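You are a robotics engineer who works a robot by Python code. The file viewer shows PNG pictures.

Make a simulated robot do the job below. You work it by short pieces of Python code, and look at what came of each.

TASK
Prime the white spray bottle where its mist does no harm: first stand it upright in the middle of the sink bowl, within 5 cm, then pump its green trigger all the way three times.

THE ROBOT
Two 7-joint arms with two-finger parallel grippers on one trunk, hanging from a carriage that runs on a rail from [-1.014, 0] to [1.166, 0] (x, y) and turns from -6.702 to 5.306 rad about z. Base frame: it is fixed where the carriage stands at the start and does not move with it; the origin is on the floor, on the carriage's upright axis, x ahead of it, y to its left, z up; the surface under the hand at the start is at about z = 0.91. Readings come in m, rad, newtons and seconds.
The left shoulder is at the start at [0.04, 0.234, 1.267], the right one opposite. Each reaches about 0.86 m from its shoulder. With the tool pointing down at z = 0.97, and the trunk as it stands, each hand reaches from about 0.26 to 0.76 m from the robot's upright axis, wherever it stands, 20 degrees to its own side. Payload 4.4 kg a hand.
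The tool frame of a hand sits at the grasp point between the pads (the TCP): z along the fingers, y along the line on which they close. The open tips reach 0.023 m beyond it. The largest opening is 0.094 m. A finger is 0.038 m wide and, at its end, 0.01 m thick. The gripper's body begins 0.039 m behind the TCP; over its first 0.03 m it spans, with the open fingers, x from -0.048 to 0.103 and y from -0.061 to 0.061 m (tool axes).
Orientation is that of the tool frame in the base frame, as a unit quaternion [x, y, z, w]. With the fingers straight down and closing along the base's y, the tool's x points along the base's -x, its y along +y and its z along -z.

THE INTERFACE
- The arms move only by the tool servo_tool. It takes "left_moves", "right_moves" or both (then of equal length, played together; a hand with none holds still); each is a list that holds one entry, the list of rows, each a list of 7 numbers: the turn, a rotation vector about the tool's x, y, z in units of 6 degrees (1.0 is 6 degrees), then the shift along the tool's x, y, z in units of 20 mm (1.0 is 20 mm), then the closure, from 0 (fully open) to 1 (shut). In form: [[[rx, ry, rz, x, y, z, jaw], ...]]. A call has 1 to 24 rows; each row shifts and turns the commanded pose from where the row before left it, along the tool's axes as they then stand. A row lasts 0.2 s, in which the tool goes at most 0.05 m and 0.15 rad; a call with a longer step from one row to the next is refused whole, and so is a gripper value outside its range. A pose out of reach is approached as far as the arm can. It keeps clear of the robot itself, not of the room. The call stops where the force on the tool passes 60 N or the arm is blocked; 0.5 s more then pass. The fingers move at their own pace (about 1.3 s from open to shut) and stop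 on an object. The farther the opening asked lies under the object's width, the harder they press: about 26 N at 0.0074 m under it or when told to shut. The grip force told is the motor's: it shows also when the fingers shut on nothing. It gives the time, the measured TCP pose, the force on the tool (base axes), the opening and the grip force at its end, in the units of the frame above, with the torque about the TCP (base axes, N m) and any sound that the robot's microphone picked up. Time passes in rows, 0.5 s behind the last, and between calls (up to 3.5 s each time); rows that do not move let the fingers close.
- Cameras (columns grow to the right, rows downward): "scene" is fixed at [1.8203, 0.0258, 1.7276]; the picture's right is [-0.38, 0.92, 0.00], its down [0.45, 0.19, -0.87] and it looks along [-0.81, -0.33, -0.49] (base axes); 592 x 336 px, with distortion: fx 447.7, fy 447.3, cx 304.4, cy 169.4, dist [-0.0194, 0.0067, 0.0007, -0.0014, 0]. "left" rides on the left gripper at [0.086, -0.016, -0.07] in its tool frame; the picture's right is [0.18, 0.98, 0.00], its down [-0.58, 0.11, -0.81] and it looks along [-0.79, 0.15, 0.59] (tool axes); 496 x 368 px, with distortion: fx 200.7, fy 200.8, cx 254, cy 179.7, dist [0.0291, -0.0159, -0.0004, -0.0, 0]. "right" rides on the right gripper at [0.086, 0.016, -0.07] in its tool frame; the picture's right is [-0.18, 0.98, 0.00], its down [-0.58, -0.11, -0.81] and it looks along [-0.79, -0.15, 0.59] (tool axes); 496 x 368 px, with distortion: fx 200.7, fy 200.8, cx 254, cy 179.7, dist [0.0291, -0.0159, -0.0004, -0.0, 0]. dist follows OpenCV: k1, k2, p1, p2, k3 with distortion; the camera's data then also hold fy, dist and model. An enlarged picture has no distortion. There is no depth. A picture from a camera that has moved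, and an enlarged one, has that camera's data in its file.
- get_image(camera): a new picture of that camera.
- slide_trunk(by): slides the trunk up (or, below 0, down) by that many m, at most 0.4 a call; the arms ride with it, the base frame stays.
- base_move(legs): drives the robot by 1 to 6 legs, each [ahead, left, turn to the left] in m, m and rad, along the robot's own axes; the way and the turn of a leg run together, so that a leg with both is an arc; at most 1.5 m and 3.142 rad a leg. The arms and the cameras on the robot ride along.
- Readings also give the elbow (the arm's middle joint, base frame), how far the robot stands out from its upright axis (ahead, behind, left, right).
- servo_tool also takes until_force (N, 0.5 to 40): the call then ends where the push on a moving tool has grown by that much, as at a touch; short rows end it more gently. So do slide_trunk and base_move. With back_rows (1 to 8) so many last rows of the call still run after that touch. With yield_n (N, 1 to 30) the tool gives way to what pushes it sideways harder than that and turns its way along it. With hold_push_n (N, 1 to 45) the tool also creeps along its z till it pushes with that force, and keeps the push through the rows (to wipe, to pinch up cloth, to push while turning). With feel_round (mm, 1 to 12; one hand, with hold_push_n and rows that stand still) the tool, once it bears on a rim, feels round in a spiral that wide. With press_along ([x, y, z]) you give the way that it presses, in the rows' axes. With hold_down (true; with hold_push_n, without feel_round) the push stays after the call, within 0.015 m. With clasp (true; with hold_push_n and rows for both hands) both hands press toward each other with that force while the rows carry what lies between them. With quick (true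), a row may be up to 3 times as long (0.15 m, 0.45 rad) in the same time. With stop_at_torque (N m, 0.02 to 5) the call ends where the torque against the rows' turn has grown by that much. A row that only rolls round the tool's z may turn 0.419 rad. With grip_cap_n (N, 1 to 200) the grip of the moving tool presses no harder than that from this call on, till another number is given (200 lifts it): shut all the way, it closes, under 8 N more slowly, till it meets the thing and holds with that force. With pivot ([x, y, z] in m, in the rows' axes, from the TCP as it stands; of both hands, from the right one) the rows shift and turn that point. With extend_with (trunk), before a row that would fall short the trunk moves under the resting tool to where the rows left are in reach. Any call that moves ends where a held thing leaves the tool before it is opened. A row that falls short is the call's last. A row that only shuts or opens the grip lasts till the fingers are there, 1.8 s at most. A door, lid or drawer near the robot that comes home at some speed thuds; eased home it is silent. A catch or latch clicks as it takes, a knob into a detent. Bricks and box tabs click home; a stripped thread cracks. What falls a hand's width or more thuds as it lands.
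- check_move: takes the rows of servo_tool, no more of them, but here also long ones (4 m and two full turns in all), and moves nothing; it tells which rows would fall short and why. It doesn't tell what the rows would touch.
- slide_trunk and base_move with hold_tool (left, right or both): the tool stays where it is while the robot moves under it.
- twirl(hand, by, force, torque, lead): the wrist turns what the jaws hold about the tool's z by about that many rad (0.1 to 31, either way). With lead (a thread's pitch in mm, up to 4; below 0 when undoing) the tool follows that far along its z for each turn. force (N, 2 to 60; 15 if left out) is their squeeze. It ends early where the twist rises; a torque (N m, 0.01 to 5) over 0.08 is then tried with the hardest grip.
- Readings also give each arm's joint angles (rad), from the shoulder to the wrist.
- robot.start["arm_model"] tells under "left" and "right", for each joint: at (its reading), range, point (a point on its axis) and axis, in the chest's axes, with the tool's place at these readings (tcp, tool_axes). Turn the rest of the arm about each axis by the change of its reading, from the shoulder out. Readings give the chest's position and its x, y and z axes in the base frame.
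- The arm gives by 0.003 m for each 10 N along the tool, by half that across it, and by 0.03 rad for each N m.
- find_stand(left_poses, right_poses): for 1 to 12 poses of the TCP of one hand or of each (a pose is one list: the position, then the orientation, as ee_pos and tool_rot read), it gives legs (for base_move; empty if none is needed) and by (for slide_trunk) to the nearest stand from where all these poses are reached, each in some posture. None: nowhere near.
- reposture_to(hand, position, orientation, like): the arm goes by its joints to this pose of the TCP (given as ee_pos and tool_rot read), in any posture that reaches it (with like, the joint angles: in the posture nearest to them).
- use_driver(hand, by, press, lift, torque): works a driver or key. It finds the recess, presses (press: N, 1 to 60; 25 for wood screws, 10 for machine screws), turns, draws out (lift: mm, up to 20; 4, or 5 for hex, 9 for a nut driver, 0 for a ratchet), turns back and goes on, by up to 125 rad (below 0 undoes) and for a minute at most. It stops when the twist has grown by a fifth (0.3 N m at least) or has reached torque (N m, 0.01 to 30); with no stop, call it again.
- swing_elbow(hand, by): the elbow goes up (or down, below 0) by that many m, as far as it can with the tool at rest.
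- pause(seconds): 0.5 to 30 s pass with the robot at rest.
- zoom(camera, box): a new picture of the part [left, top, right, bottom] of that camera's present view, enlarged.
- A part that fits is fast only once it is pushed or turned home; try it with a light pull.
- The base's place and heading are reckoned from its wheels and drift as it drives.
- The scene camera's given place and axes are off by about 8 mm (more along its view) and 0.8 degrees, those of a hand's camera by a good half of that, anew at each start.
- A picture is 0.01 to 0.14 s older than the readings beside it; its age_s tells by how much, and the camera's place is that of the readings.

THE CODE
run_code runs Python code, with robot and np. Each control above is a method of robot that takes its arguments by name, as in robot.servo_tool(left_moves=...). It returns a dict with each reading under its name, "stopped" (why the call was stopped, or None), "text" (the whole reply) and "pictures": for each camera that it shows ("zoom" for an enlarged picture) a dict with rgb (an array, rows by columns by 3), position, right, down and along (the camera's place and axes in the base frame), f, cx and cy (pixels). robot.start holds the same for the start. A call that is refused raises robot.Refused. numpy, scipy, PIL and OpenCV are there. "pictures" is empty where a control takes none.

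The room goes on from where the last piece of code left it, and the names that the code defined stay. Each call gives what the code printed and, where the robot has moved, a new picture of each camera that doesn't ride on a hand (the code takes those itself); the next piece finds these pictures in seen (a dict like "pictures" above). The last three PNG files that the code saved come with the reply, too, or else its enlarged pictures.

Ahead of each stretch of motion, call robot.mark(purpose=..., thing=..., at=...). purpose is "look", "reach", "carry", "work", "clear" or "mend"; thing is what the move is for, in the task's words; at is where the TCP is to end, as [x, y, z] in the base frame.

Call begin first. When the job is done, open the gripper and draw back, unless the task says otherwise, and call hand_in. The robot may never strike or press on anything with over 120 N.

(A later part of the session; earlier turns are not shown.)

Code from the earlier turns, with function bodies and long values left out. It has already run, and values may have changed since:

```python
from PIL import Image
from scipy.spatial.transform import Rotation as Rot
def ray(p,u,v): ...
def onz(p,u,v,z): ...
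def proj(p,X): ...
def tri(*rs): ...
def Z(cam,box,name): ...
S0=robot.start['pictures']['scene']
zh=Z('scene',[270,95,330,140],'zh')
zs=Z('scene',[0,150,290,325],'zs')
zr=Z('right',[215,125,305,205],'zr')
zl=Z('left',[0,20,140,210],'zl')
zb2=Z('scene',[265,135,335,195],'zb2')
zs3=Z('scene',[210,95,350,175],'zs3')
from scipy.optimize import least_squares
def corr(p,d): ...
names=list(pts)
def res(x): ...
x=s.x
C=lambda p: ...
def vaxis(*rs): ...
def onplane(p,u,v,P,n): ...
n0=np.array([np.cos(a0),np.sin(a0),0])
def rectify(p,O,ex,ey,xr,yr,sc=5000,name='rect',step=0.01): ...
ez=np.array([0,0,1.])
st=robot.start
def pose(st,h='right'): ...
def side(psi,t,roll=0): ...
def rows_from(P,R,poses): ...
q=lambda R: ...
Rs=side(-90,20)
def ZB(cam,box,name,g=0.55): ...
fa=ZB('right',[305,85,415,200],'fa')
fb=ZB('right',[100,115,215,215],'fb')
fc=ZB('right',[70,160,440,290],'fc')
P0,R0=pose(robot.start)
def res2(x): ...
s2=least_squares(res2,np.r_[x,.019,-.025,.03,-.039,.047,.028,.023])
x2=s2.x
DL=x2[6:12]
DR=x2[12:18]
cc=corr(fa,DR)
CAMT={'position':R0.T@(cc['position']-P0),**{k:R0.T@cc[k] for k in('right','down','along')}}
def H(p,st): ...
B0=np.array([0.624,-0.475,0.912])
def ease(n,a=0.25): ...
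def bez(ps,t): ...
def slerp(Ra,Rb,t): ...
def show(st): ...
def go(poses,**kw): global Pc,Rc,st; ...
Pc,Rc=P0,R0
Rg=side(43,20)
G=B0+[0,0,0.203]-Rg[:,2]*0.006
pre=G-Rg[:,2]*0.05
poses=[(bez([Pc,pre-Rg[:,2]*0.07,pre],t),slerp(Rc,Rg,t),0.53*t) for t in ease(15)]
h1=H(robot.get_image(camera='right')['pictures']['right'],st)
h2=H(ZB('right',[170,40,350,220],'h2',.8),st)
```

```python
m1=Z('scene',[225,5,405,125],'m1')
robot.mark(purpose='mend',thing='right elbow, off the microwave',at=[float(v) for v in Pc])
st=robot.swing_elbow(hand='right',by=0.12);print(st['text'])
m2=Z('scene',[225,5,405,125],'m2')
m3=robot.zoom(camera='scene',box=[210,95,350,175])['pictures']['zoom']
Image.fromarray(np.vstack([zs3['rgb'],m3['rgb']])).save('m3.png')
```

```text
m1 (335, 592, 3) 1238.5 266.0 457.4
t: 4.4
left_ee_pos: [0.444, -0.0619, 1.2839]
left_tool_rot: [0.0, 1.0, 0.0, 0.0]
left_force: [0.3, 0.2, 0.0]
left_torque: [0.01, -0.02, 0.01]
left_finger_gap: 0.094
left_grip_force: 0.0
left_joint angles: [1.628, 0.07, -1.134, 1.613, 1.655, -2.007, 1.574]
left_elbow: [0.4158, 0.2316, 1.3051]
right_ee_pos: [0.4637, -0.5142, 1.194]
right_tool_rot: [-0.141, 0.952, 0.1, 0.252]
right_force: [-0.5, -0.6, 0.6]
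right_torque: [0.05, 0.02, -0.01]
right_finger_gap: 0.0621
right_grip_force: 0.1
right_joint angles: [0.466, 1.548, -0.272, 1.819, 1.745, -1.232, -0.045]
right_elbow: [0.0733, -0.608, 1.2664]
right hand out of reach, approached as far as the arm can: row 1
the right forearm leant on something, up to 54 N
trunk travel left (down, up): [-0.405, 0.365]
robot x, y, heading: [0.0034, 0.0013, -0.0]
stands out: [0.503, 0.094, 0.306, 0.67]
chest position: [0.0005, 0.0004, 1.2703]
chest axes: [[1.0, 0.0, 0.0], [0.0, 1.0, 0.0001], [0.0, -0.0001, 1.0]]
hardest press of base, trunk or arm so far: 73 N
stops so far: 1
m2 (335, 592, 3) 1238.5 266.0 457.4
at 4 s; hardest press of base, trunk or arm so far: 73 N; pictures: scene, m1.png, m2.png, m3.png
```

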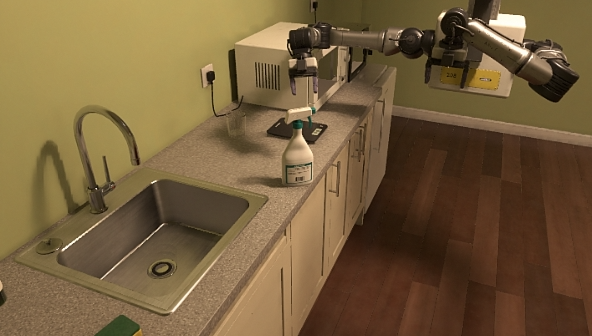

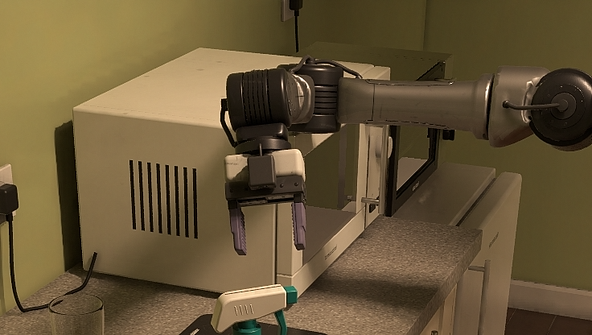

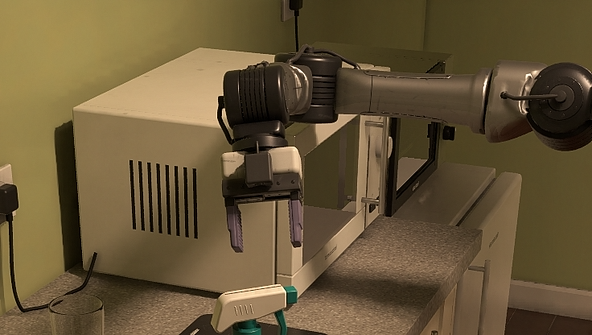

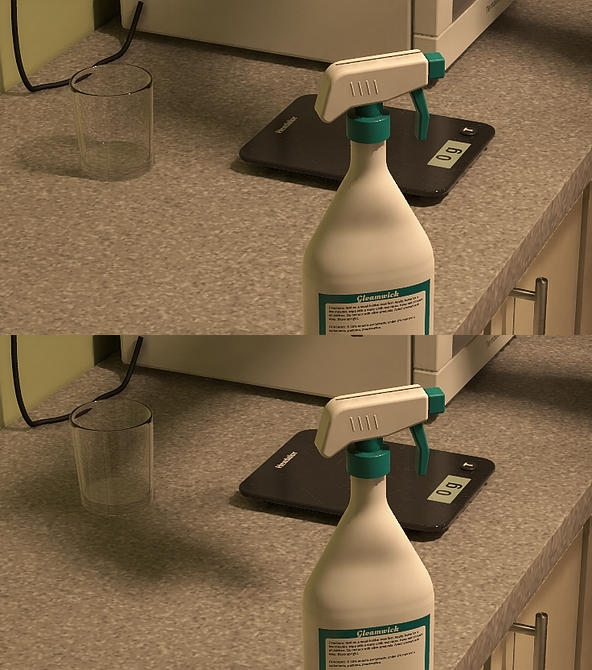

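```python
AM=robot.start['arm_model']['right']
at_=np.array(AM['at']);ap=np.array(AM['point']);aa=np.array(AM['axis']);rng=np.array(AM['range'])
def fk(q):
    R=np.eye(3);t=np.zeros(3);ps=[];ax=[]
    for i in range(7):
        ps.append(R@ap[i]+t);ax.append(R@aa[i])
        Ri=Rot.from_rotvec(aa[i]/np.linalg.norm(aa[i])*(q[i]-at_[i])).as_matrix()
        t=t+R@(ap[i]-Ri@ap[i]);R=R@Ri
    return R@AM['tcp']+t,R@np.array(AM['tool_axes']).T,np.array(ps),np.array(ax)
def ik(q,P,R,chest,k=0,qr=None):
    q=np.array(q,float)
    for it in range(30):
        p,r,ps,ax=fk(q); e=np.r_[P-chest-p,Rot.from_matrix(R@r.T).as_rotvec()]
        J=np.vstack([np.cross(ax,p-ps).T,ax.T]);Ji=np.linalg.pinv(J)
        dq=Ji@e
        if it==0 and k: dq+=(np.eye(7)-Ji@J)@(qr-q)*k
        q+=dq*min(1,.2/np.abs(dq).max())
    return q
ch=np.array([0,0,1.267])
for k in(0,.05,.15,.3):
    q=at_.copy();print('k',k)
    for i,(p,r,j) in enumerate(poses+[(G,Rg,0)]):
        q=ik(q,p,r,ch,k,rng.mean(1))
        if i in(7,8,11,14,15):print(i,p,q,fk(q)[2][3]+ch)
qn=np.array(st['right_joint angles']);p,r,ps,ax=fk(qn);print(p+st['chest position'],ps+st['chest position'])
for uv in[(73,108),(200,48),(390,68)]: print(onz(C(m2),*uv,1.19),onz(C(m2),*uv,1.2))
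for uv in[(83,268),(292,309)]: print(onz(C(m2),*uv,.925),onz(C(m2),*uv,.935))
```

```text
k 0
7 [ 0.4996 -0.517   1.1776] [-0.297   1.7324  0.2509  1.7255  2.0108 -0.8781 -0.2928] [ 0.0889 -0.6027  1.323 ]
8 [ 0.5229 -0.5212  1.1657] [-0.4927  1.7614  0.3578  1.6452  2.2011 -0.7442 -0.5333] [ 0.1045 -0.6     1.3251]
11 [ 0.573  -0.5185  1.1404] [-1.0702  1.8123  0.778   1.4369  2.8861 -0.6413 -1.3592] [ 0.148  -0.5927  1.3006]
14 [ 0.5855 -0.5109  1.1342] [-1.2604  1.8387  0.9275  1.3699  3.1282 -0.6931 -1.6535] [ 0.1631 -0.5889  1.2867]
15 [ 0.6199 -0.4788  1.1171] [-1.355   1.9465  0.9666  1.323   3.232  -0.6367 -1.7232] [ 0.2014 -0.5733  1.2842]
k 0.05
7 [ 0.4996 -0.517   1.1776] [ 0.4193  1.318  -0.085   1.7256  1.6217 -1.3081 -0.1725] [ 0.1077 -0.5963  1.1917]
8 [ 0.5229 -0.5212  1.1657] [ 0.4385  1.2358 -0.0802  1.6454  1.6304 -1.254  -0.3186] [ 0.1216 -0.5872  1.1666]
11 [ 0.573  -0.5185  1.1404] [ 0.4842  1.0051 -0.0092  1.4372  1.734  -1.1795 -0.7634] [ 0.1613 -0.5503  1.1036]
14 [ 0.5855 -0.5109  1.1342] [ 0.5018  0.8985  0.0594  1.3703  1.768  -1.2081 -0.933 ] [ 0.1789 -0.5285  1.0788]
15 [ 0.6199 -0.4788  1.1171] [ 0.583   0.8163 -0.02    1.3234  1.6914 -1.1718 -0.9342] [ 0.2076 -0.5067  1.0696]
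k 0.15
7 [ 0.4996 -0.517   1.1776] [ 0.4507  1.3726 -0.1704  1.7256  1.6691 -1.2457 -0.1774] [ 0.1022 -0.6005  1.2093]
8 [ 0.5229 -0.5212  1.1657] [ 0.4573  1.2851 -0.151   1.6454  1.6777 -1.1977 -0.3236] [ 0.1164 -0.5923  1.1819]
11 [ 0.573  -0.5185  1.1404] [ 0.4843  1.0095 -0.0151  1.4372  1.7395 -1.1745 -0.7643] [ 0.1607 -0.5511  1.1047]
14 [ 0.5855 -0.5109  1.1342] [ 0.5072  0.8581  0.1108  1.3703  1.7144 -1.2537 -0.9247] [ 0.1849 -0.5199  1.0703]
15 [ 0.6199 -0.4788  1.1171] [ 0.5838  0.7694  0.0465  1.3234  1.6276 -1.2251 -0.9292] [ 0.2139 -0.4959  1.0606]
k 0.3
7 [ 0.4996 -0.517   1.1776] [ 0.5027  1.4142 -0.2639  1.7256  1.7067 -1.1977 -0.1834] [ 0.0985 -0.603   1.2233]
8 [ 0.5229 -0.5212  1.1657] [ 0.4851  1.324  -0.22    1.6454  1.7165 -1.1531 -0.3297] [ 0.1128 -0.5958  1.1944]
11 [ 0.573  -0.5185  1.1404] [ 0.4843  0.9858  0.0154  1.4372  1.7102 -1.2012 -0.7598] [ 0.1638 -0.5468  1.0988]
14 [ 0.5855 -0.5109  1.1342] [ 0.5181  0.8069  0.1734  1.3703  1.6477 -1.3122 -0.9179] [ 0.1932 -0.5085  1.0605]
15 [ 0.6199 -0.4788  1.1171] [ 0.5888  0.7224  0.1103  1.3234  1.565  -1.2787 -0.9277] [ 0.2207 -0.4845  1.0525]
[ 0.4651 -0.5141  1.194 ] [[ 0.0405 -0.161   1.2703]
 [ 0.0405 -0.2339  1.2703]
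 [ 0.0417 -0.3463  1.268 ]
 [ 0.0751 -0.6082  1.2687]
 [ 0.1817 -0.6122  1.2896]
 [ 0.3916 -0.5565  1.332 ]
 [ 0.4166 -0.5421  1.2851]]
[ 0.0465 -1.0253  1.19  ] [ 0.0796 -1.0056  1.2   ]
[-0.4406 -1.0202  1.19  ] [-0.3985 -1.0006  1.2   ]
[-0.431  -0.6306  1.19  ] [-0.389  -0.6183  1.2   ]
[ 0.0778 -1.0096  0.925 ] [ 0.0996 -0.9966  0.935 ]
[ 0.1011 -0.6152  0.925 ] [ 0.1225 -0.6071  0.935 ]
at 4 s; hardest press of base, trunk or arm so far: 73 N; pictures: none, as the robot has not moved
```

```python
Pn,Rn=pose(st)
def boxd(P,lo,hi): return np.linalg.norm(np.maximum(0,np.maximum(np.array(lo)-P,P-np.array(hi))),axis=-1)
def clear(ps):
    pts=np.vstack([np.linspace(ps[1],ps[3],12),np.linspace(ps[3],ps[5],12)])
    return boxd(pts,[-.45,-1.05,.9],[.125,-.6,1.215]).min(),boxd(pts,[-.5,-1.1,0],[2,-.425,.915]).min()
print('now',clear(fk(qn)[2]+st['chest position']))
Lu=np.linalg.norm(ap[3]-ap[1]);Lf=np.linalg.norm(ap[5]-ap[3])
def worst(P,R,chest):
    S=chest+ap[1];W=P-R[:,2]*.162;d=np.linalg.norm(W-S);u=(W-S)/d;a=(Lu**2-Lf**2+d*d)/(2*d);r=np.sqrt(max(0,Lu**2-a*a))
    e1=np.cross(u,ez);e1/=np.linalg.norm(e1);e2=np.cross(u,e1)
    return d,np.min([clear([0,S,0,S+a*u+r*(np.cos(f)*e1+np.sin(f)*e2),0,W]) for f in np.linspace(0,6.28,37)],0)
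for up in(.15,.2):
    chest=np.array([0,0,1.267+up]);Ps=Pn+[0,0,up]
    path=[(bez([Ps,[pre[0]-.02,pre[1]-.01,Ps[2]-.03],pre-Rg[:,2]*0.04,pre],t),slerp(Rn,Rg,t),0) for t in ease(14)]+[(G,Rg,0)]
    q=qn.copy();print(up)
    for p,r,j in path:
        q=ik(q,p,r,chest,.07,rng.mean(1));ps=fk(q)[2]+chest
        print(p,ps[3],np.round(clear(ps),3),worst(p,r,chest),np.round(q,2))
# refine bottle from the hand picture
print('trig tip',tri(ray(h2,270,156),ray(C(zh),369,247)),'neck',vaxis(ray(h2,216,172),ray(C(zh),276,275),ray(corr(zl,DL),55,122),ray(corr(zr,DR),251,330)))
rectify(h2,B0,n0,ez,(-.07,.09),(.16,.29),name='r0')
```

```text
now (np.float64(0.05365418104163666), np.float64(0.3536541810416367))
0.15
[ 0.4678 -0.5145  1.3427] [ 0.0785 -0.6081  1.4085] [0.194 0.494] (np.float64(0.48330161027243496), array([0.0677, 0.2865])) [ 0.48  1.53 -0.27  1.81  1.73 -1.25 -0.05]
[ 0.4793 -0.5154  1.338 ] [ 0.0888 -0.6061  1.3912] [0.176 0.476] (np.float64(0.49099725785818255), array([0.0696, 0.2854])) [ 0.51  1.47 -0.26  1.78  1.7  -1.27 -0.08]
[ 0.4963 -0.5169  1.3275] [ 0.1014 -0.6022  1.3707] [0.156 0.456] (np.float64(0.5025688282515898), array([0.0715, 0.2817])) [ 0.52  1.4  -0.26  1.73  1.67 -1.25 -0.14]
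[ 0.5159 -0.5193  1.3084] [ 0.1127 -0.5968  1.3492] [0.134 0.434] (np.float64(0.516828286068815), array([0.0698, 0.2738])) [ 0.51  1.34 -0.26  1.67  1.66 -1.2  -0.23]
[ 0.5313 -0.5215  1.2852] [ 0.1196 -0.5909  1.329 ] [0.114 0.414] (np.float64(0.5297907222222423), array([0.064, 0.264])) [ 0.48  1.28 -0.25  1.62  1.67 -1.14 -0.34]
[ 0.5432 -0.5234  1.2596] [ 0.1244 -0.5838  1.3074] [0.094 0.392] (np.float64(0.542335184955134), array([0.0602, 0.2537])) [ 0.43  1.22 -0.22  1.56  1.68 -1.09 -0.46]
[ 0.5525 -0.5247  1.233 ] [ 0.1285 -0.5745  1.2839] [0.074 0.369] (np.float64(0.5550385254503016), array([0.0602, 0.2442])) [ 0.39  1.15 -0.19  1.5   1.71 -1.05 -0.59]
[ 0.5597 -0.5251  1.2067] [ 0.1329 -0.5626  1.2594] [0.059 0.344] (np.float64(0.5681225514562215), array([0.0563, 0.2362])) [ 0.36  1.08 -0.15  1.44  1.74 -1.03 -0.73]
[ 0.5657 -0.5243  1.1824] [ 0.1383 -0.5483  1.2354] [0.057 0.32 ] (np.float64(0.5814560572863771), array([0.0562, 0.2303])) [ 0.35  1.   -0.1   1.38  1.76 -1.03 -0.87]
[ 0.5711 -0.5222  1.1615] [ 0.1456 -0.5324  1.2139] [0.071 0.299] (np.float64(0.5946079050951136), array([0.0604, 0.2266])) [ 0.34  0.93 -0.06  1.31  1.78 -1.05 -1.01]
[ 0.5768 -0.5185  1.1454] [ 0.1548 -0.516   1.1963] [0.089 0.281] (np.float64(0.6069413119392891), array([0.0619, 0.2251])) [ 0.35  0.85 -0.01  1.24  1.8  -1.08 -1.14]
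[ 0.5813 -0.5147  1.1377] [ 0.1631 -0.5036  1.1855] [0.104 0.271] (np.float64(0.614851050080094), array([0.0658, 0.2253])) [ 0.37  0.8   0.02  1.19  1.8  -1.12 -1.22]
[ 0.5844 -0.5119  1.1348] [ 0.1692 -0.495   1.1791] [0.114 0.264] (np.float64(0.6191150921701517), array([0.0691, 0.2259])) [ 0.38  0.77  0.06  1.17  1.79 -1.15 -1.26]
[ 0.5855 -0.5109  1.1342] [ 0.1724 -0.4898  1.1752] [0.12 0.26] (np.float64(0.6204452985044991), array([0.0703, 0.2262])) [ 0.39  0.74  0.08  1.16  1.77 -1.17 -1.27]
[ 0.6199 -0.4788  1.1171] [ 0.2037 -0.4645  1.1691] [0.157 0.254] (np.float64(0.6330015232430353), array([0.1025, 0.2315])) [ 0.48  0.66  0.03  1.08  1.7  -1.14 -1.29]
0.2
[ 0.4678 -0.5145  1.3927] [ 0.0785 -0.6081  1.4585] [0.244 0.544] (np.float64(0.48329806724243407), array([0.1078, 0.3365])) [ 0.48  1.53 -0.27  1.81  1.73 -1.25 -0.05]
[ 0.4793 -0.5154  1.3876] [ 0.0886 -0.6061  1.4414] [0.226 0.526] (np.float64(0.4909493186048189), array([0.1079, 0.3351])) [ 0.5   1.47 -0.26  1.78  1.7  -1.26 -0.08]
[ 0.4963 -0.5169  1.3755] [ 0.1008 -0.6023  1.421 ] [0.206 0.506] (np.float64(0.5024059571957682), array([0.1062, 0.3304])) [ 0.52  1.4  -0.27  1.73  1.67 -1.25 -0.14]
[ 0.5159 -0.5193  1.3524] [ 0.1113 -0.597   1.3988] [0.184 0.484] (np.float64(0.5166830066238681), array([0.1011, 0.3203])) [ 0.5   1.34 -0.26  1.67  1.66 -1.19 -0.23]
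[ 0.5313 -0.5215  1.3237] [ 0.1176 -0.5908  1.3767] [0.162 0.462] (np.float64(0.5302315384548034), array([0.0957, 0.308 ])) [ 0.45  1.28 -0.25  1.62  1.67 -1.11 -0.35]
[ 0.5432 -0.5234  1.2916] [ 0.1223 -0.5825  1.352 ] [0.138 0.437] (np.float64(0.544210803589395), array([0.0911, 0.2957])) [ 0.4   1.21 -0.23  1.55  1.69 -1.05 -0.48]
[ 0.5525 -0.5247  1.258 ] [ 0.1267 -0.5712  1.3247] [0.113 0.41 ] (np.float64(0.5592850469993452), array([0.085 , 0.2849])) [ 0.36  1.13 -0.2   1.48  1.71 -1.01 -0.63]
[ 0.5597 -0.5251  1.2247] [ 0.1319 -0.5564  1.2964] [0.093 0.381] (np.float64(0.5755436058483923), array([0.0838, 0.2766])) [ 0.33  1.05 -0.16  1.41  1.74 -0.99 -0.79]
[ 0.5657 -0.5243  1.1939] [ 0.1389 -0.5386  1.2698] [0.083 0.355] (np.float64(0.5925223886223108), array([0.0842, 0.2713])) [ 0.32  0.96 -0.11  1.32  1.77 -1.   -0.95]
[ 0.5711 -0.5222  1.1675] [ 0.1483 -0.5194  1.2473] [0.09  0.329] (np.float64(0.6093116519441345), array([0.0858, 0.2689])) [ 0.33  0.87 -0.07  1.23  1.79 -1.03 -1.12]
[ 0.5768 -0.5185  1.1474] [ 0.1601 -0.5007  1.2306] [0.106 0.3  ] (np.float64(0.6247211602399055), array([0.0918, 0.2692])) [ 0.35  0.79 -0.02  1.13  1.81 -1.08 -1.26]
[ 0.5813 -0.5147  1.1381] [ 0.1701 -0.4874  1.2215] [0.122 0.284] (np.float64(0.6341741796239474), array([0.0975, 0.2709])) [ 0.37  0.74  0.02  1.07  1.81 -1.12 -1.35]
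[ 0.5844 -0.5119  1.1348] [ 0.177  -0.4786  1.2163] [0.132 0.277] (np.float64(0.6390114168661422), array([0.1008, 0.2716])) [ 0.39  0.71  0.06  1.04  1.79 -1.15 -1.4 ]
[ 0.5855 -0.5109  1.1342] [ 0.1803 -0.4733  1.2132] [0.138 0.275] (np.float64(0.6404657128307787), array([0.1021, 0.272 ])) [ 0.4   0.68  0.09  1.03  1.77 -1.18 -1.41]
[ 0.6199 -0.4788  1.1171] [ 0.2133 -0.4474  1.2105] [0.176 0.257] (np.float64(0.6539457087710964), array([0.1337, 0.2575])) [ 0.49  0.6   0.06  0.93  1.69 -1.15 -1.45]
trig tip (array([ 0.5955, -0.4435,  1.1098]), [np.float64(0.0009664421101391992), np.float64(0.0009664421101390043)]) neck (array([ 0.6241, -0.4748]), array([-0.0005,  0.0005, -0.0006,  0.0013]))
at 4 s; hardest press of base, trunk or arm so far: 73 N; pictures: r0.png
```

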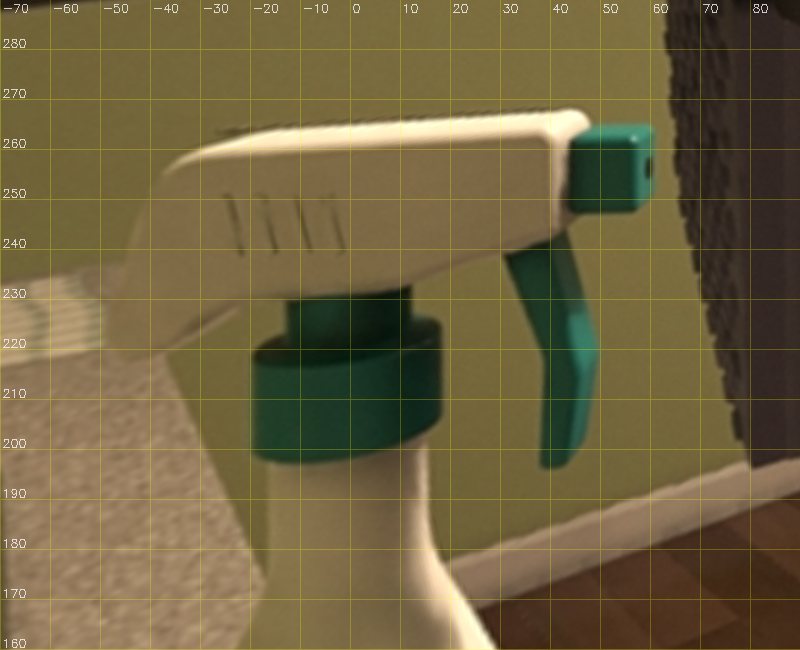

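```python
robot.mark(purpose='mend',thing='right arm, clear above the microwave',at=[float(v) for v in Pn+[0,0,.22]])
st=robot.slide_trunk(by=0.22);show(st)
Pc,Rc=pose(st)
B0=np.array([0.6241,-0.4748,0.912]);a0=np.radians(131);n0=np.array([np.cos(a0),np.sin(a0),0]);s0=np.array([np.sin(a0),-np.cos(a0),0])
Rg=side(41,20); G=B0+[0,0,0.201]-Rg[:,2]*0.006
pre=G-Rg[:,2]*0.05
poses=[(bez([Pc,[pre[0]-.02,pre[1]-.01,Pc[2]-.03],pre-Rg[:,2]*0.04,pre],t),slerp(Rc,Rg,t),0.335+(0.51-0.335)*t) for t in ease(14)]
ck=robot.check_move(right_moves=[rows_from(Pc,Rc,poses+[(G,Rg,.51)])])['text'];print(ck)
if not st['stopped'] and ck.startswith('every'):
    robot.mark(purpose='reach',thing='white spray bottle',at=[float(v) for v in G])
    go(poses)
h2=H(ZB('right',[150,20,370,220],'h2',.8),st)
s1=Z('scene',[265,85,335,150],'s1')
rectify(h2,B0,n0,ez,(-.07,.09),(.16,.29),name='r0')
```

```text
None {'t': 7.9, 'right_ee_pos': [0.4653, -0.5141, 1.4131], 'right_tool_rot': [-0.141, 0.952, 0.101, 0.252], 'right_force': [-0.8, 0.6, -0.1], 'right_torque': [-0.03, 0.01, 0.0], 'right_finger_gap': 0.0621, 'right_grip_force': 0.1, 'right_joint angles': [0.494, 1.55, -0.304, 1.817, 1.749, -1.23, -0.047], 'right_elbow': [0.0744, -0.6085, 1.4903], 'robot x, y, heading': [0.0034, 0.0013, -0.0], 'chest position': [0.0001, 0.0001, 1.4897]}
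every row is in reach
t: 11.3
right_ee_pos: [0.5852, -0.5095, 1.134]
right_tool_rot: [-0.288, 0.766, 0.201, 0.538]
right_force: [0.3, 0.9, -0.2]
right_torque: [0.0, 0.0, -0.02]
right_finger_gap: 0.0464
right_grip_force: 0.0
right_joint angles: [0.384, 0.747, -0.087, 0.991, 1.958, -1.037, -1.491]
right_elbow: [0.1722, -0.4872, 1.2435]
right joints allow a turn about the tool's z of: [4.712, -1.571]
trunk travel left (down, up): [-0.628, 0.142]
robot x, y, heading: [0.0034, 0.0013, -0.0]
stands out: [0.628, 0.094, 0.306, 0.672]
chest position: [0.0001, 0.0001, 1.4901]
chest axes: [[1.0, 0.0, 0.0], [0.0, 1.0, 0.0], [0.0, 0.0, 1.0]]
hardest press of base, trunk or arm so far: 73 N
stops so far: 1
aim [ 0.5844 -0.5093  1.1322]
s1 (335, 592, 3) 2300.0 318.3 434.4
at 11 s; hardest press of base, trunk or arm so far: 73 N; pictures: scene, h2.png, s1.png, r0.png
```

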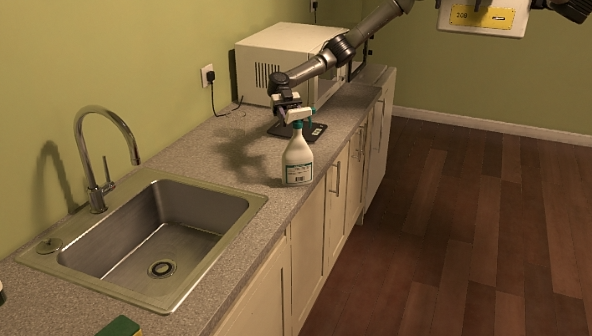

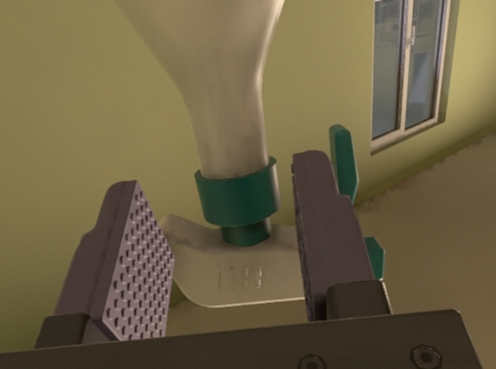

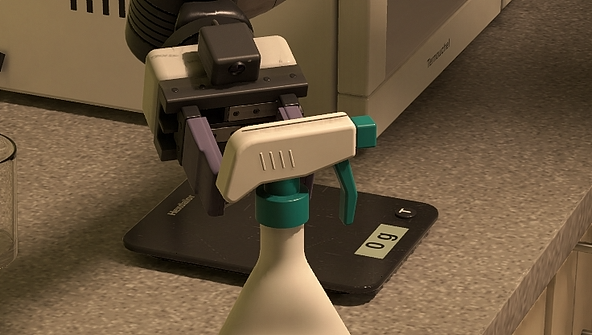

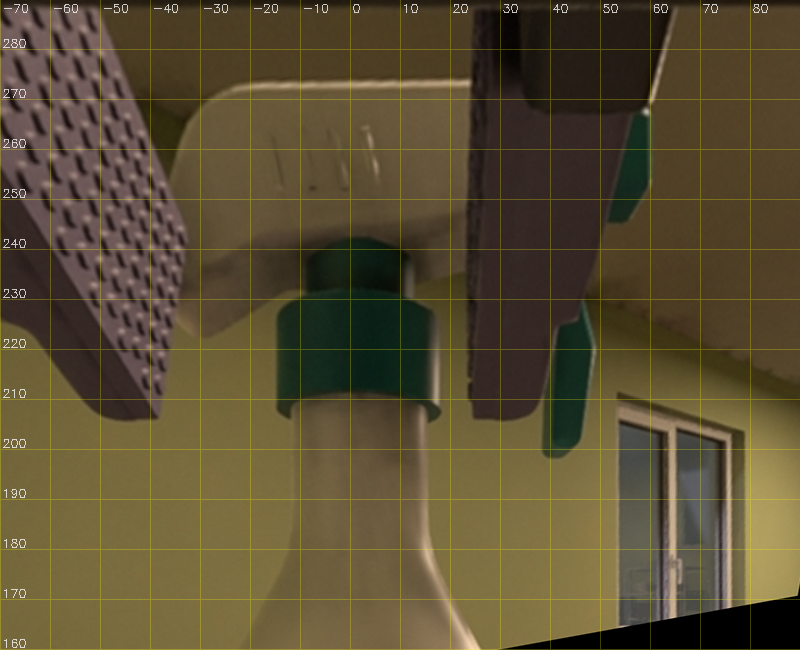

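```python
G=B0+[0,0,0.198]+n0*0.0017-Rg[:,2]*0.006
Pa=Pc.copy()
robot.mark(purpose='reach',thing='white spray bottle',at=[float(v) for v in G])
go([(Pa+(G-Pa)*t,Rg,0.55) for t in ease(6)]+[(G,Rg,1.0)])
h2=H(ZB('right',[150,20,370,220],'h2',.8),st)
s1=Z('scene',[255,90,345,190],'s1')
rectify(h2,B0,n0,ez,(-.07,.09),(.14,.27),name='r0')
```

```text
t: 13.8
right_ee_pos: [0.6178, -0.4779, 1.1119]
right_tool_rot: [-0.289, 0.766, 0.202, 0.537]
right_force: [0.1, -0.5, 0.2]
right_torque: [-0.01, 0.07, -0.03]
right_finger_gap: 0.0326
right_grip_force: 25.5
right_joint angles: [0.489, 0.658, -0.136, 0.871, 1.908, -1.019, -1.538]
right_elbow: [0.2072, -0.4646, 1.2407]
right joints allow a turn about the tool's z of: [4.887, -1.396]
trunk travel left (down, up): [-0.628, 0.142]
robot x, y, heading: [0.0034, 0.0013, -0.0]
stands out: [0.657, 0.094, 0.306, 0.64]
chest position: [-0.0, 0.0001, 1.4901]
chest axes: [[1.0, 0.0, -0.0001], [0.0, 1.0, 0.0001], [0.0001, -0.0001, 1.0]]
hardest press of base, trunk or arm so far: 73 N
stops so far: 1
aim [ 0.6187 -0.4772  1.1121]
s1 (335, 592, 3) 1495.5 310.5 265.7
at 14 s; hardest press of base, trunk or arm so far: 73 N; pictures: scene, h2.png, s1.png, r0.png
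```

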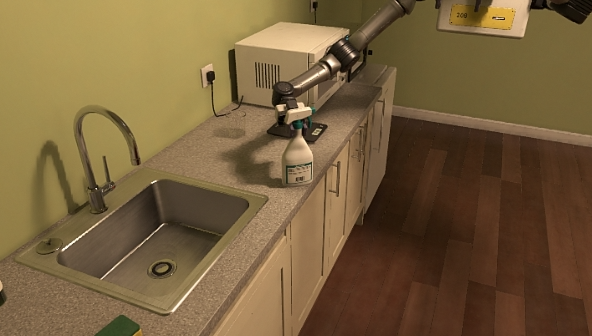

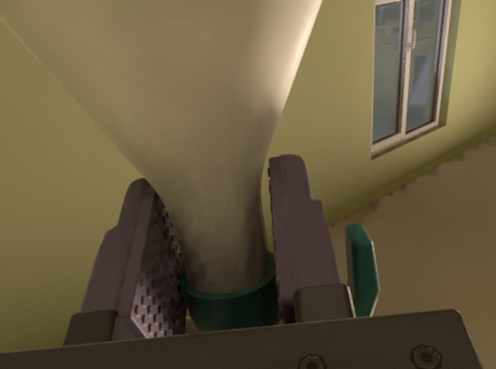

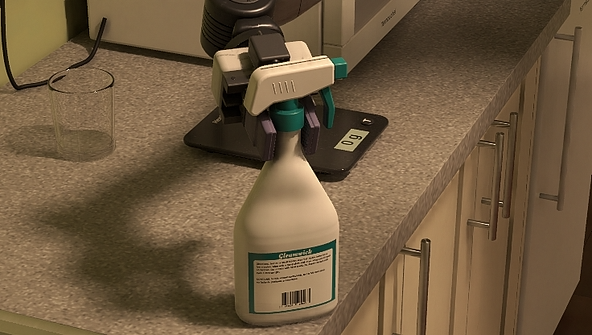

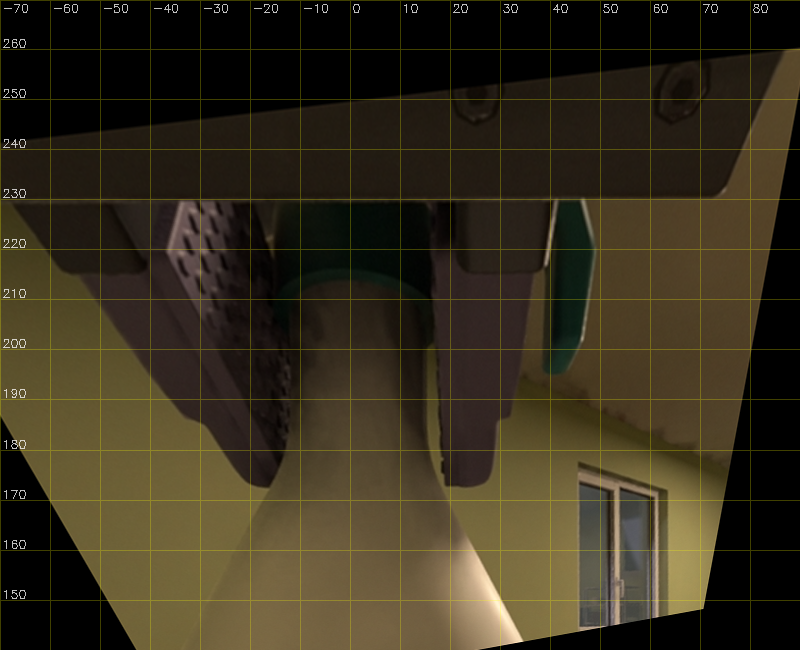

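```python
Gm,Rgm=pose(st); grip_pic=h2; grip_st=st
qn=np.array(st['right_joint angles']);chest=np.array(st['chest position'])
E=np.array([0.60,-0.59,G[2]+0.05])
ts=ease(23,.2)
poses=[]
for t in ts:
    up=np.sin(min(1,t/0.3)*np.pi/2); u=max(0,(t-0.02)/0.98)
    poses.append((np.r_[G[:2]+(E-G)[:2]*u*u,G[2]+0.05*up],side(41-131*u,20),1.0))
for k in(.02,.07):
  q=qn.copy()
  for i,(p,r,j) in enumerate(poses):
    q=ik(q,p,r,chest,k,rng.mean(1));ps=fk(q)[2]+chest
    if i%2==0: print(p,ps[3],np.round(clear(ps),3),np.round(worst(p,r,chest)[0],3),worst(p,r,chest)[1],np.round(q,2))
rows=rows_from(Pc,Rc,poses);print(np.linalg.norm(np.array(rows)[:,:3],axis=1).max()*np.radians(6))
print(robot.check_move(right_moves=[rows])['text'])
```

```text
[ 0.6187 -0.4772  1.1136] [ 0.2072 -0.4592  1.2397] [0.165 0.254] 0.66 [0.1465 0.254 ] [ 0.49  0.65 -0.13  0.88  1.89 -1.02 -1.52]
[ 0.6187 -0.4773  1.1258] [ 0.1914 -0.4625  1.2328] [0.154 0.266] 0.644 [0.1314 0.2662] [ 0.43  0.66 -0.09  1.    1.84 -0.93 -1.41]
[ 0.6184 -0.4791  1.1469] [ 0.1603 -0.4734  1.2263] [0.132 0.287] 0.608 [0.109  0.2693] [ 0.32  0.7  -0.09  1.23  1.67 -0.65 -1.08]
[ 0.6176 -0.4838  1.1607] [ 0.1417 -0.4843  1.2286] [0.118 0.301] 0.577 [0.1002 0.2581] [ 0.26  0.74 -0.15  1.4   1.17 -0.42 -0.44]
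[ 0.6164 -0.4911  1.1621] [ 0.1438 -0.4255  1.1837] [0.176 0.269] 0.56 [0.0996 0.2532] [ 0.23  0.53  0.08  1.48  0.55 -0.54 -0.05]
[ 0.6147 -0.5013  1.1621] [ 0.164  -0.3562  1.1569] [0.245 0.252] 0.554 [0.1053 0.2523] [ 0.27  0.31  0.26  1.51  0.12 -0.63  0.11]
[ 0.6126 -0.5142  1.1621] [ 0.1963 -0.2926  1.1533] [0.309 0.272] 0.558 [0.1185 0.2554] [ 0.36  0.12  0.42  1.49 -0.27 -0.66  0.24]
[ 0.61   -0.5299  1.1621] [ 0.2362 -0.2424  1.1696] [0.362 0.294] 0.572 [0.1393 0.2631] [ 0.48 -0.02  0.59  1.42 -0.69 -0.64  0.42]
[ 0.6069 -0.5484  1.1621] [ 0.2734 -0.2217  1.1957] [0.389 0.302] 0.595 [0.166  0.2765] [ 0.61 -0.09  0.72  1.3  -1.15 -0.66  0.75]
[ 0.6034 -0.5693  1.1621] [ 0.2982 -0.2392  1.2171] [0.384 0.302] 0.625 [0.1984 0.2963] [ 0.7  -0.04  0.73  1.13 -1.47 -0.83  1.1 ]
[ 0.6009 -0.5846  1.1621] [ 0.3127 -0.2641  1.2332] [0.373 0.302] 0.647 [0.2248 0.3025] [ 0.75  0.03  0.7   0.98 -1.56 -0.99  1.28]
[ 0.6    -0.59    1.1621] [ 0.3166 -0.2761  1.2391] [0.367 0.302] 0.655 [0.2349 0.3025] [ 0.77  0.06  0.67  0.92 -1.56 -1.06  1.34]
[ 0.6187 -0.4772  1.1136] [ 0.208  -0.4557  1.2372] [0.168 0.254] 0.66 [0.1465 0.254 ] [ 0.48  0.64 -0.09  0.88  1.85 -1.04 -1.52]
[ 0.6187 -0.4773  1.1258] [ 0.1942 -0.4513  1.2249] [0.164 0.266] 0.644 [0.1314 0.2662] [ 0.42  0.62 -0.    1.    1.74 -0.98 -1.39]
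[ 0.6184 -0.4791  1.1469] [ 0.1651 -0.451   1.2097] [0.154 0.287] 0.608 [0.109  0.2693] [ 0.32  0.61  0.04  1.23  1.54 -0.75 -1.07]
[ 0.6176 -0.4838  1.1607] [ 0.1462 -0.4501  1.2013] [0.151 0.286] 0.577 [0.1002 0.2581] [ 0.25  0.61  0.03  1.4   1.13 -0.56 -0.58]
[ 0.6164 -0.4911  1.1621] [ 0.1487 -0.4062  1.1741] [0.194 0.26 ] 0.56 [0.0996 0.2532] [ 0.24  0.46  0.15  1.48  0.58 -0.58 -0.17]
[ 0.6147 -0.5013  1.1621] [ 0.168  -0.3454  1.1547] [0.255 0.253] 0.554 [0.1053 0.2523] [ 0.28  0.28  0.3   1.51  0.14 -0.64  0.04]
[ 0.6126 -0.5142  1.1621] [ 0.1991 -0.2866  1.1536] [0.314 0.274] 0.558 [0.1185 0.2554] [ 0.37  0.1   0.44  1.49 -0.26 -0.65  0.2 ]
[ 0.61   -0.5299  1.1621] [ 0.2385 -0.2384  1.171 ] [0.365 0.295] 0.572 [0.1393 0.2631] [ 0.49 -0.04  0.6   1.42 -0.69 -0.63  0.4 ]
[ 0.6069 -0.5484  1.1621] [ 0.2746 -0.2198  1.1968] [0.391 0.302] 0.595 [0.166  0.2765] [ 0.61 -0.09  0.73  1.3  -1.16 -0.65  0.74]
[ 0.6034 -0.5693  1.1621] [ 0.2951 -0.2441  1.2142] [0.38  0.302] 0.625 [0.1984 0.2963] [ 0.68 -0.03  0.7   1.13 -1.44 -0.85  1.1 ]
[ 0.6009 -0.5846  1.1621] [ 0.3057 -0.276   1.2276] [0.362 0.302] 0.647 [0.2248 0.3025] [ 0.72  0.06  0.6   0.98 -1.47 -1.05  1.28]
[ 0.6    -0.59    1.1621] [ 0.3064 -0.2945  1.2319] [0.349 0.302] 0.655 [0.2349 0.3025] [ 0.73  0.12  0.51  0.92 -1.41 -1.14  1.35]
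0.12655653244750997
every row is in reach
at 14 s; hardest press of base, trunk or arm so far: 73 N; pictures: scene
```

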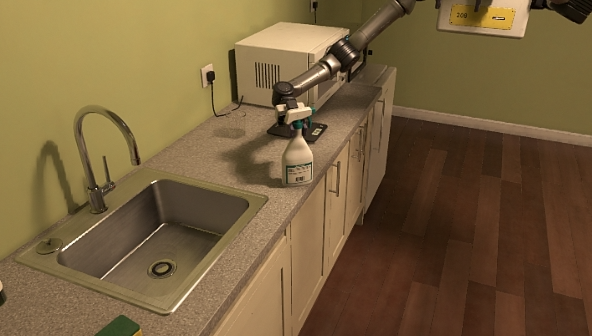

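```python
poses=[]
for t in ease(23,.2):
    up=np.sin(min(1,t/0.25)*np.pi/2); u=max(0,(t-0.03)/0.97)
    poses.append((np.r_[G[:2]+(E-G)[:2]*u*u,G[2]+0.05*up],side(41-131*u,20),1.0))
robot.mark(purpose='carry',thing='white spray bottle',at=[1.007,-0.74,0.94])
go(poses)
h2=H(ZB('right',[150,20,370,220],'h2',.8),st)
s1=Z('scene',[210,60,370,190],'s1')
```

```text
t: 19.2
right_ee_pos: [0.5991, -0.5901, 1.1625]
right_tool_rot: [0.58, 0.58, -0.405, 0.405]
right_force: [-1.0, 0.1, -7.9]
right_torque: [-0.01, -0.01, 0.01]
right_finger_gap: 0.0326
right_grip_force: 26.5
right_joint angles: [0.763, 0.065, 0.656, 0.927, -1.543, -1.065, 1.332]
right_elbow: [0.3166, -0.2801, 1.2403]
right joints allow a turn about the tool's z of: [1.571, -4.363]
trunk travel left (down, up): [-0.628, 0.142]
robot x, y, heading: [0.0034, 0.0013, -0.0]
stands out: [0.648, 0.094, 0.307, 0.619]
chest position: [-0.0003, 0.0005, 1.4913]
chest axes: [[1.0, 0.0, -0.0005], [0.0, 1.0, 0.0005], [0.0005, -0.0005, 1.0]]
hardest press of base, trunk or arm so far: 73 N
stops so far: 1
aim [ 0.6    -0.59    1.1621]
s1 (335, 592, 3) 1148.5 332.7 281.6
at 19 s; hardest press of base, trunk or arm so far: 73 N; pictures: scene, h2.png, s1.png
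```

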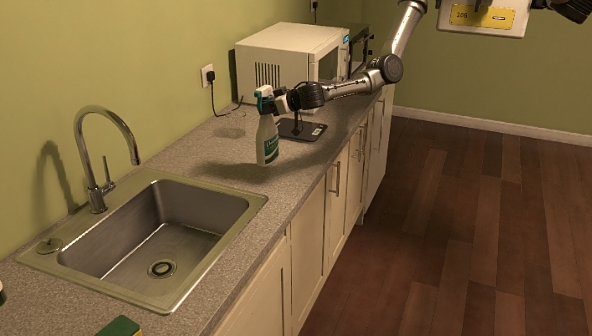

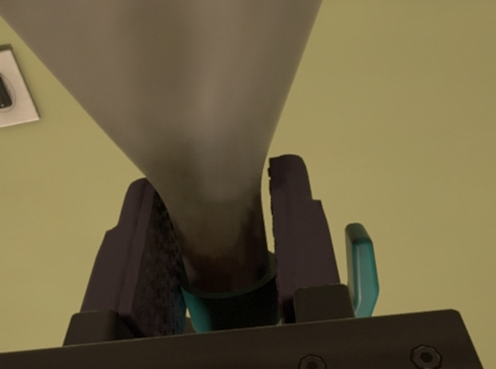

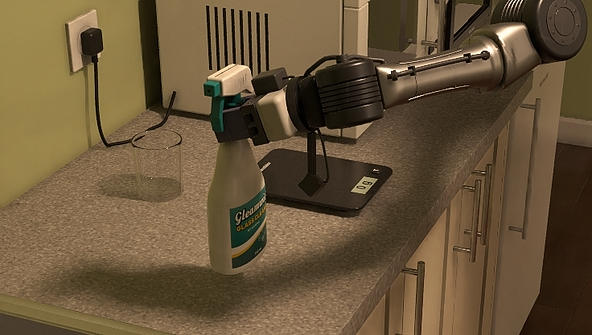

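```python
P,R=pose(st)
s2_=Z('scene',[245,70,345,175],'s2')
rectify(C(s2_),P+[0.012,0,0],np.array([0,1.,0]),ez,(-.08,.28),(-.22,.14),name='r0',sc=2200,step=.02)
for bx in(.7,.75,.8):
    print(bx,worst(np.array([1.007,-.735,.94]),Rs,np.array([bx,0,1.49])),worst(np.array([1.007,-.59,1.16]),Rs,np.array([bx,0,1.49])))
```

```text
s2 (335, 592, 3) 1422.9 325.6 316.7
0.7 (np.float64(0.6613185114645245), array([0.6657, 0.0804])) (np.float64(0.43369358854660284), array([0.57  , 0.2329]))
0.75 (np.float64(0.6427613659871402), array([0.6643, 0.0804])) (np.float64(0.4048334580372897), array([0.5715, 0.2405]))
0.8 (np.float64(0.6276481288155445), array([0.6689, 0.0804])) (np.float64(0.3803815567905863), array([0.5736, 0.256 ]))
at 19 s; hardest press of base, trunk or arm so far: 73 N; pictures: s2.png, r0.png
```

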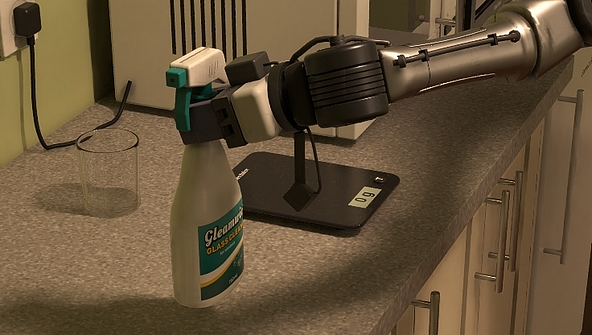

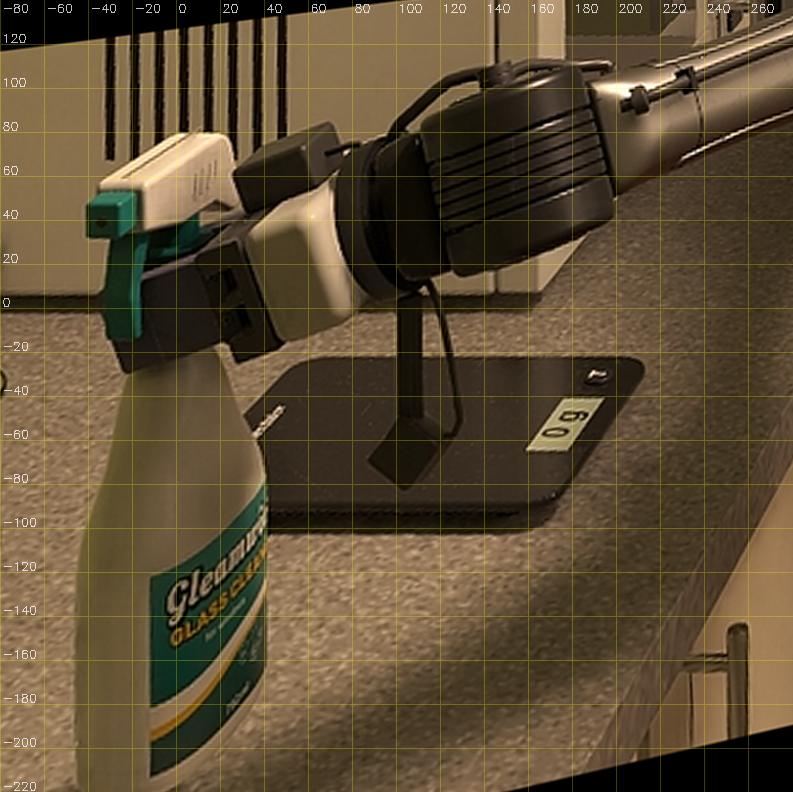

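```python
robot.mark(purpose='carry',thing='white spray bottle',at=[1.007,-0.74,0.94])
st=robot.base_move(legs=[[0.39,0,0]]);show(st)
if not st['stopped']:
    st=robot.base_move(legs=[[0.34,0,0]],hold_tool='right');print(st['text'])
Pc,Rc=pose(st)
h2=H(robot.get_image(camera='right')['pictures']['right'],st);Image.fromarray(h2['rgb']).resize((992,736),Image.BICUBIC).save('h2.png')
s1=Z('scene',[60,90,300,290],'s1')
```

```text
None {'t': 21.9, 'right_ee_pos': [0.9909, -0.5868, 1.1623], 'right_tool_rot': [0.578, 0.582, -0.403, 0.406], 'right_force': [-0.5, 0.6, -7.9], 'right_torque': [0.05, 0.0, -0.03], 'right_finger_gap': 0.0326, 'right_grip_force': 26.0, 'right_joint angles': [0.764, 0.066, 0.654, 0.922, -1.545, -1.065, 1.335], 'right_elbow': [0.7059, -0.276, 1.2393], 'robot x, y, heading': [0.3886, -0.0053, 0.002], 'chest position': [0.3885, 0.0012, 1.4898]}
t: 29.3
left_ee_pos: [1.173, -0.0593, 1.5034]
left_tool_rot: [-0.002, 1.0, 0.0, 0.0]
left_force: [0.4, -0.7, 0.1]
left_torque: [0.04, -0.01, 0.03]
left_finger_gap: 0.094
left_grip_force: 0.0
left_joint angles: [1.628, 0.068, -1.134, 1.613, 1.653, -2.007, 1.574]
left_elbow: [1.1431, 0.2329, 1.5253]
right_ee_pos: [0.9896, -0.5878, 1.1615]
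right_tool_rot: [0.579, 0.581, -0.404, 0.404]
right_force: [0.1, 0.1, -8.4]
right_torque: [0.06, 0.03, 0.03]
right_finger_gap: 0.0326
right_grip_force: 26.1
right_joint angles: [0.087, -0.229, 0.935, 2.101, -0.887, -0.911, 0.653]
right_elbow: [0.8166, -0.1716, 1.1262]
trunk travel left (down, up): [-0.628, 0.142]
robot x, y, heading: [0.7263, 0.0022, 0.006]
stands out: [0.5, 0.094, 0.307, 0.617]
chest position: [0.7272, 0.0006, 1.4914]
chest axes: [[1.0, 0.0033, -0.0004], [-0.0033, 1.0, 0.0005], [0.0004, -0.0005, 1.0]]
hardest press of base, trunk or arm so far: 73 N
stops so far: 1
s1 (335, 592, 3) 744.9 503.6 132.9
at 29 s; hardest press of base, trunk or arm so far: 73 N; pictures: scene, h2.png, s1.png
```

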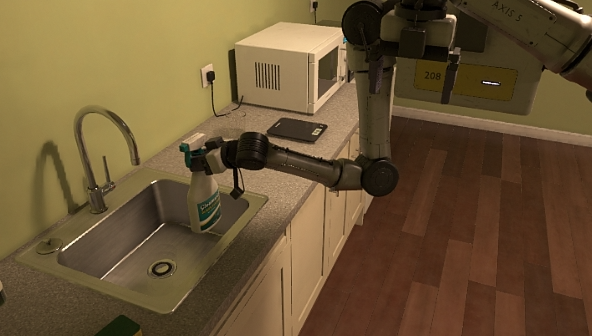

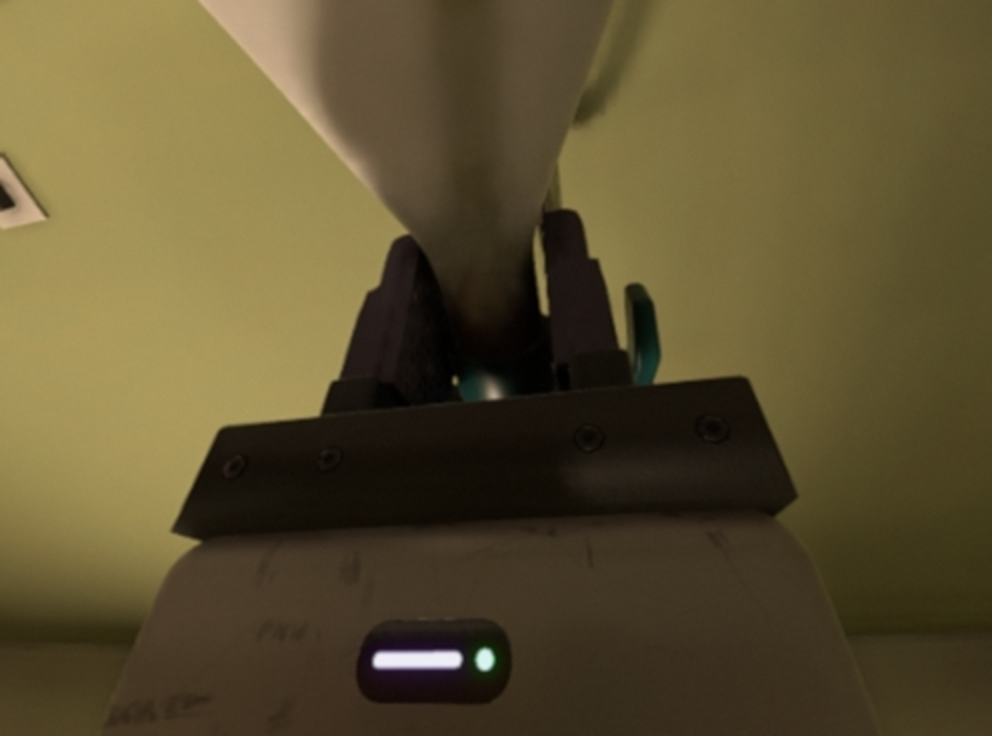

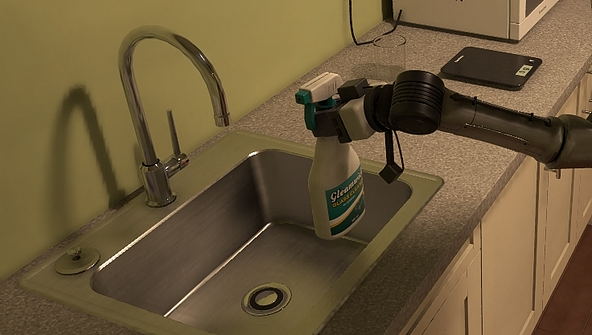

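```python
s2_=Z('scene',[170,125,250,200],'s2')
tt=Rgm.T@(np.array([0.5955,-0.4435,1.1098])-Gm)
print(tt,proj(C(s2_),Pc+Rc@tt),proj(C(s2_),Pc+Rc@CAMT['position']))
T=np.array([1.006,-0.738,0.96])
poses=[(bez([Pc,[1.0,-.70,1.15],[1.006,-.738,1.06],T],t),slerp(Rc,Rs,t),1.0) for t in ease(16)]
q=np.array(st['right_joint angles']);chest=np.array(st['chest position'])
for i,(p,r,j) in enumerate(poses+[(T-[0,0,.025],Rs,1)]):
    q=ik(q,p,r,chest,.03,rng.mean(1));ps=fk(q)[2]+chest
    if i%2==0: print(p,ps[3],np.round(clear(ps),3),np.round(q,2))
print(robot.check_move(right_moves=[rows_from(Pc,Rc,poses+[(T-[0,0,.035],Rs,1)])])['text'])
rectify(C(S0),np.array([0,0,.914]),np.array([1.,0,0]),np.array([0,1.,0]),(.7,1.32),(-1.05,-.42),name='r0',sc=1300,step=.05)
```

```text
s2 (335, 592, 3) 1994.5 716.7 198.2
[-0.0001  0.0406  0.0063] [208.4516 194.905 ] [395.1777 289.6222]
[ 0.9899 -0.5913  1.1611] [ 0.8216 -0.1747  1.1242] [0.78  0.281] [ 0.1  -0.23  0.94  2.09 -0.89 -0.91  0.65]
[ 0.9924 -0.6174  1.1563] [ 0.828  -0.1974  1.1223] [0.778 0.269] [ 0.12 -0.17  0.97  2.02 -0.86 -0.89  0.65]
[ 0.9966 -0.6586  1.1392] [ 0.8358 -0.2313  1.1219] [0.775 0.25 ] [ 0.14 -0.08  1.01  1.89 -0.83 -0.84  0.67]
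[ 1.0002 -0.692   1.1112] [ 0.843  -0.2564  1.124 ] [0.772 0.232] [ 0.16 -0.01  1.05  1.73 -0.85 -0.75  0.73]
[ 1.003  -0.7156  1.0748] [ 0.8513 -0.2738  1.1273] [0.772 0.214] [ 0.19  0.03  1.09  1.56 -0.93 -0.65  0.84]
[ 1.0049 -0.7303  1.0321] [ 0.8613 -0.2877  1.1315] [0.774 0.173] [ 0.22  0.07  1.14  1.38 -1.09 -0.53  1.  ]
[ 1.0058 -0.737   0.9878] [ 0.8661 -0.304   1.1357] [0.773 0.128] [ 0.24  0.11  1.16  1.18 -1.34 -0.46  1.29]
[ 1.006  -0.738   0.9631] [ 0.8576 -0.3195  1.1368] [0.766 0.103] [ 0.21  0.16  1.11  1.06 -1.47 -0.48  1.5 ]
[ 1.006 -0.738  0.935] [ 0.8493 -0.3413  1.1408] [0.757 0.075] [ 0.18  0.22  1.01  0.9  -1.57 -0.53  1.74]
every row is in reach
at 29 s; hardest press of base, trunk or arm so far: 73 N; pictures: scene, s2.png, r0.png
```

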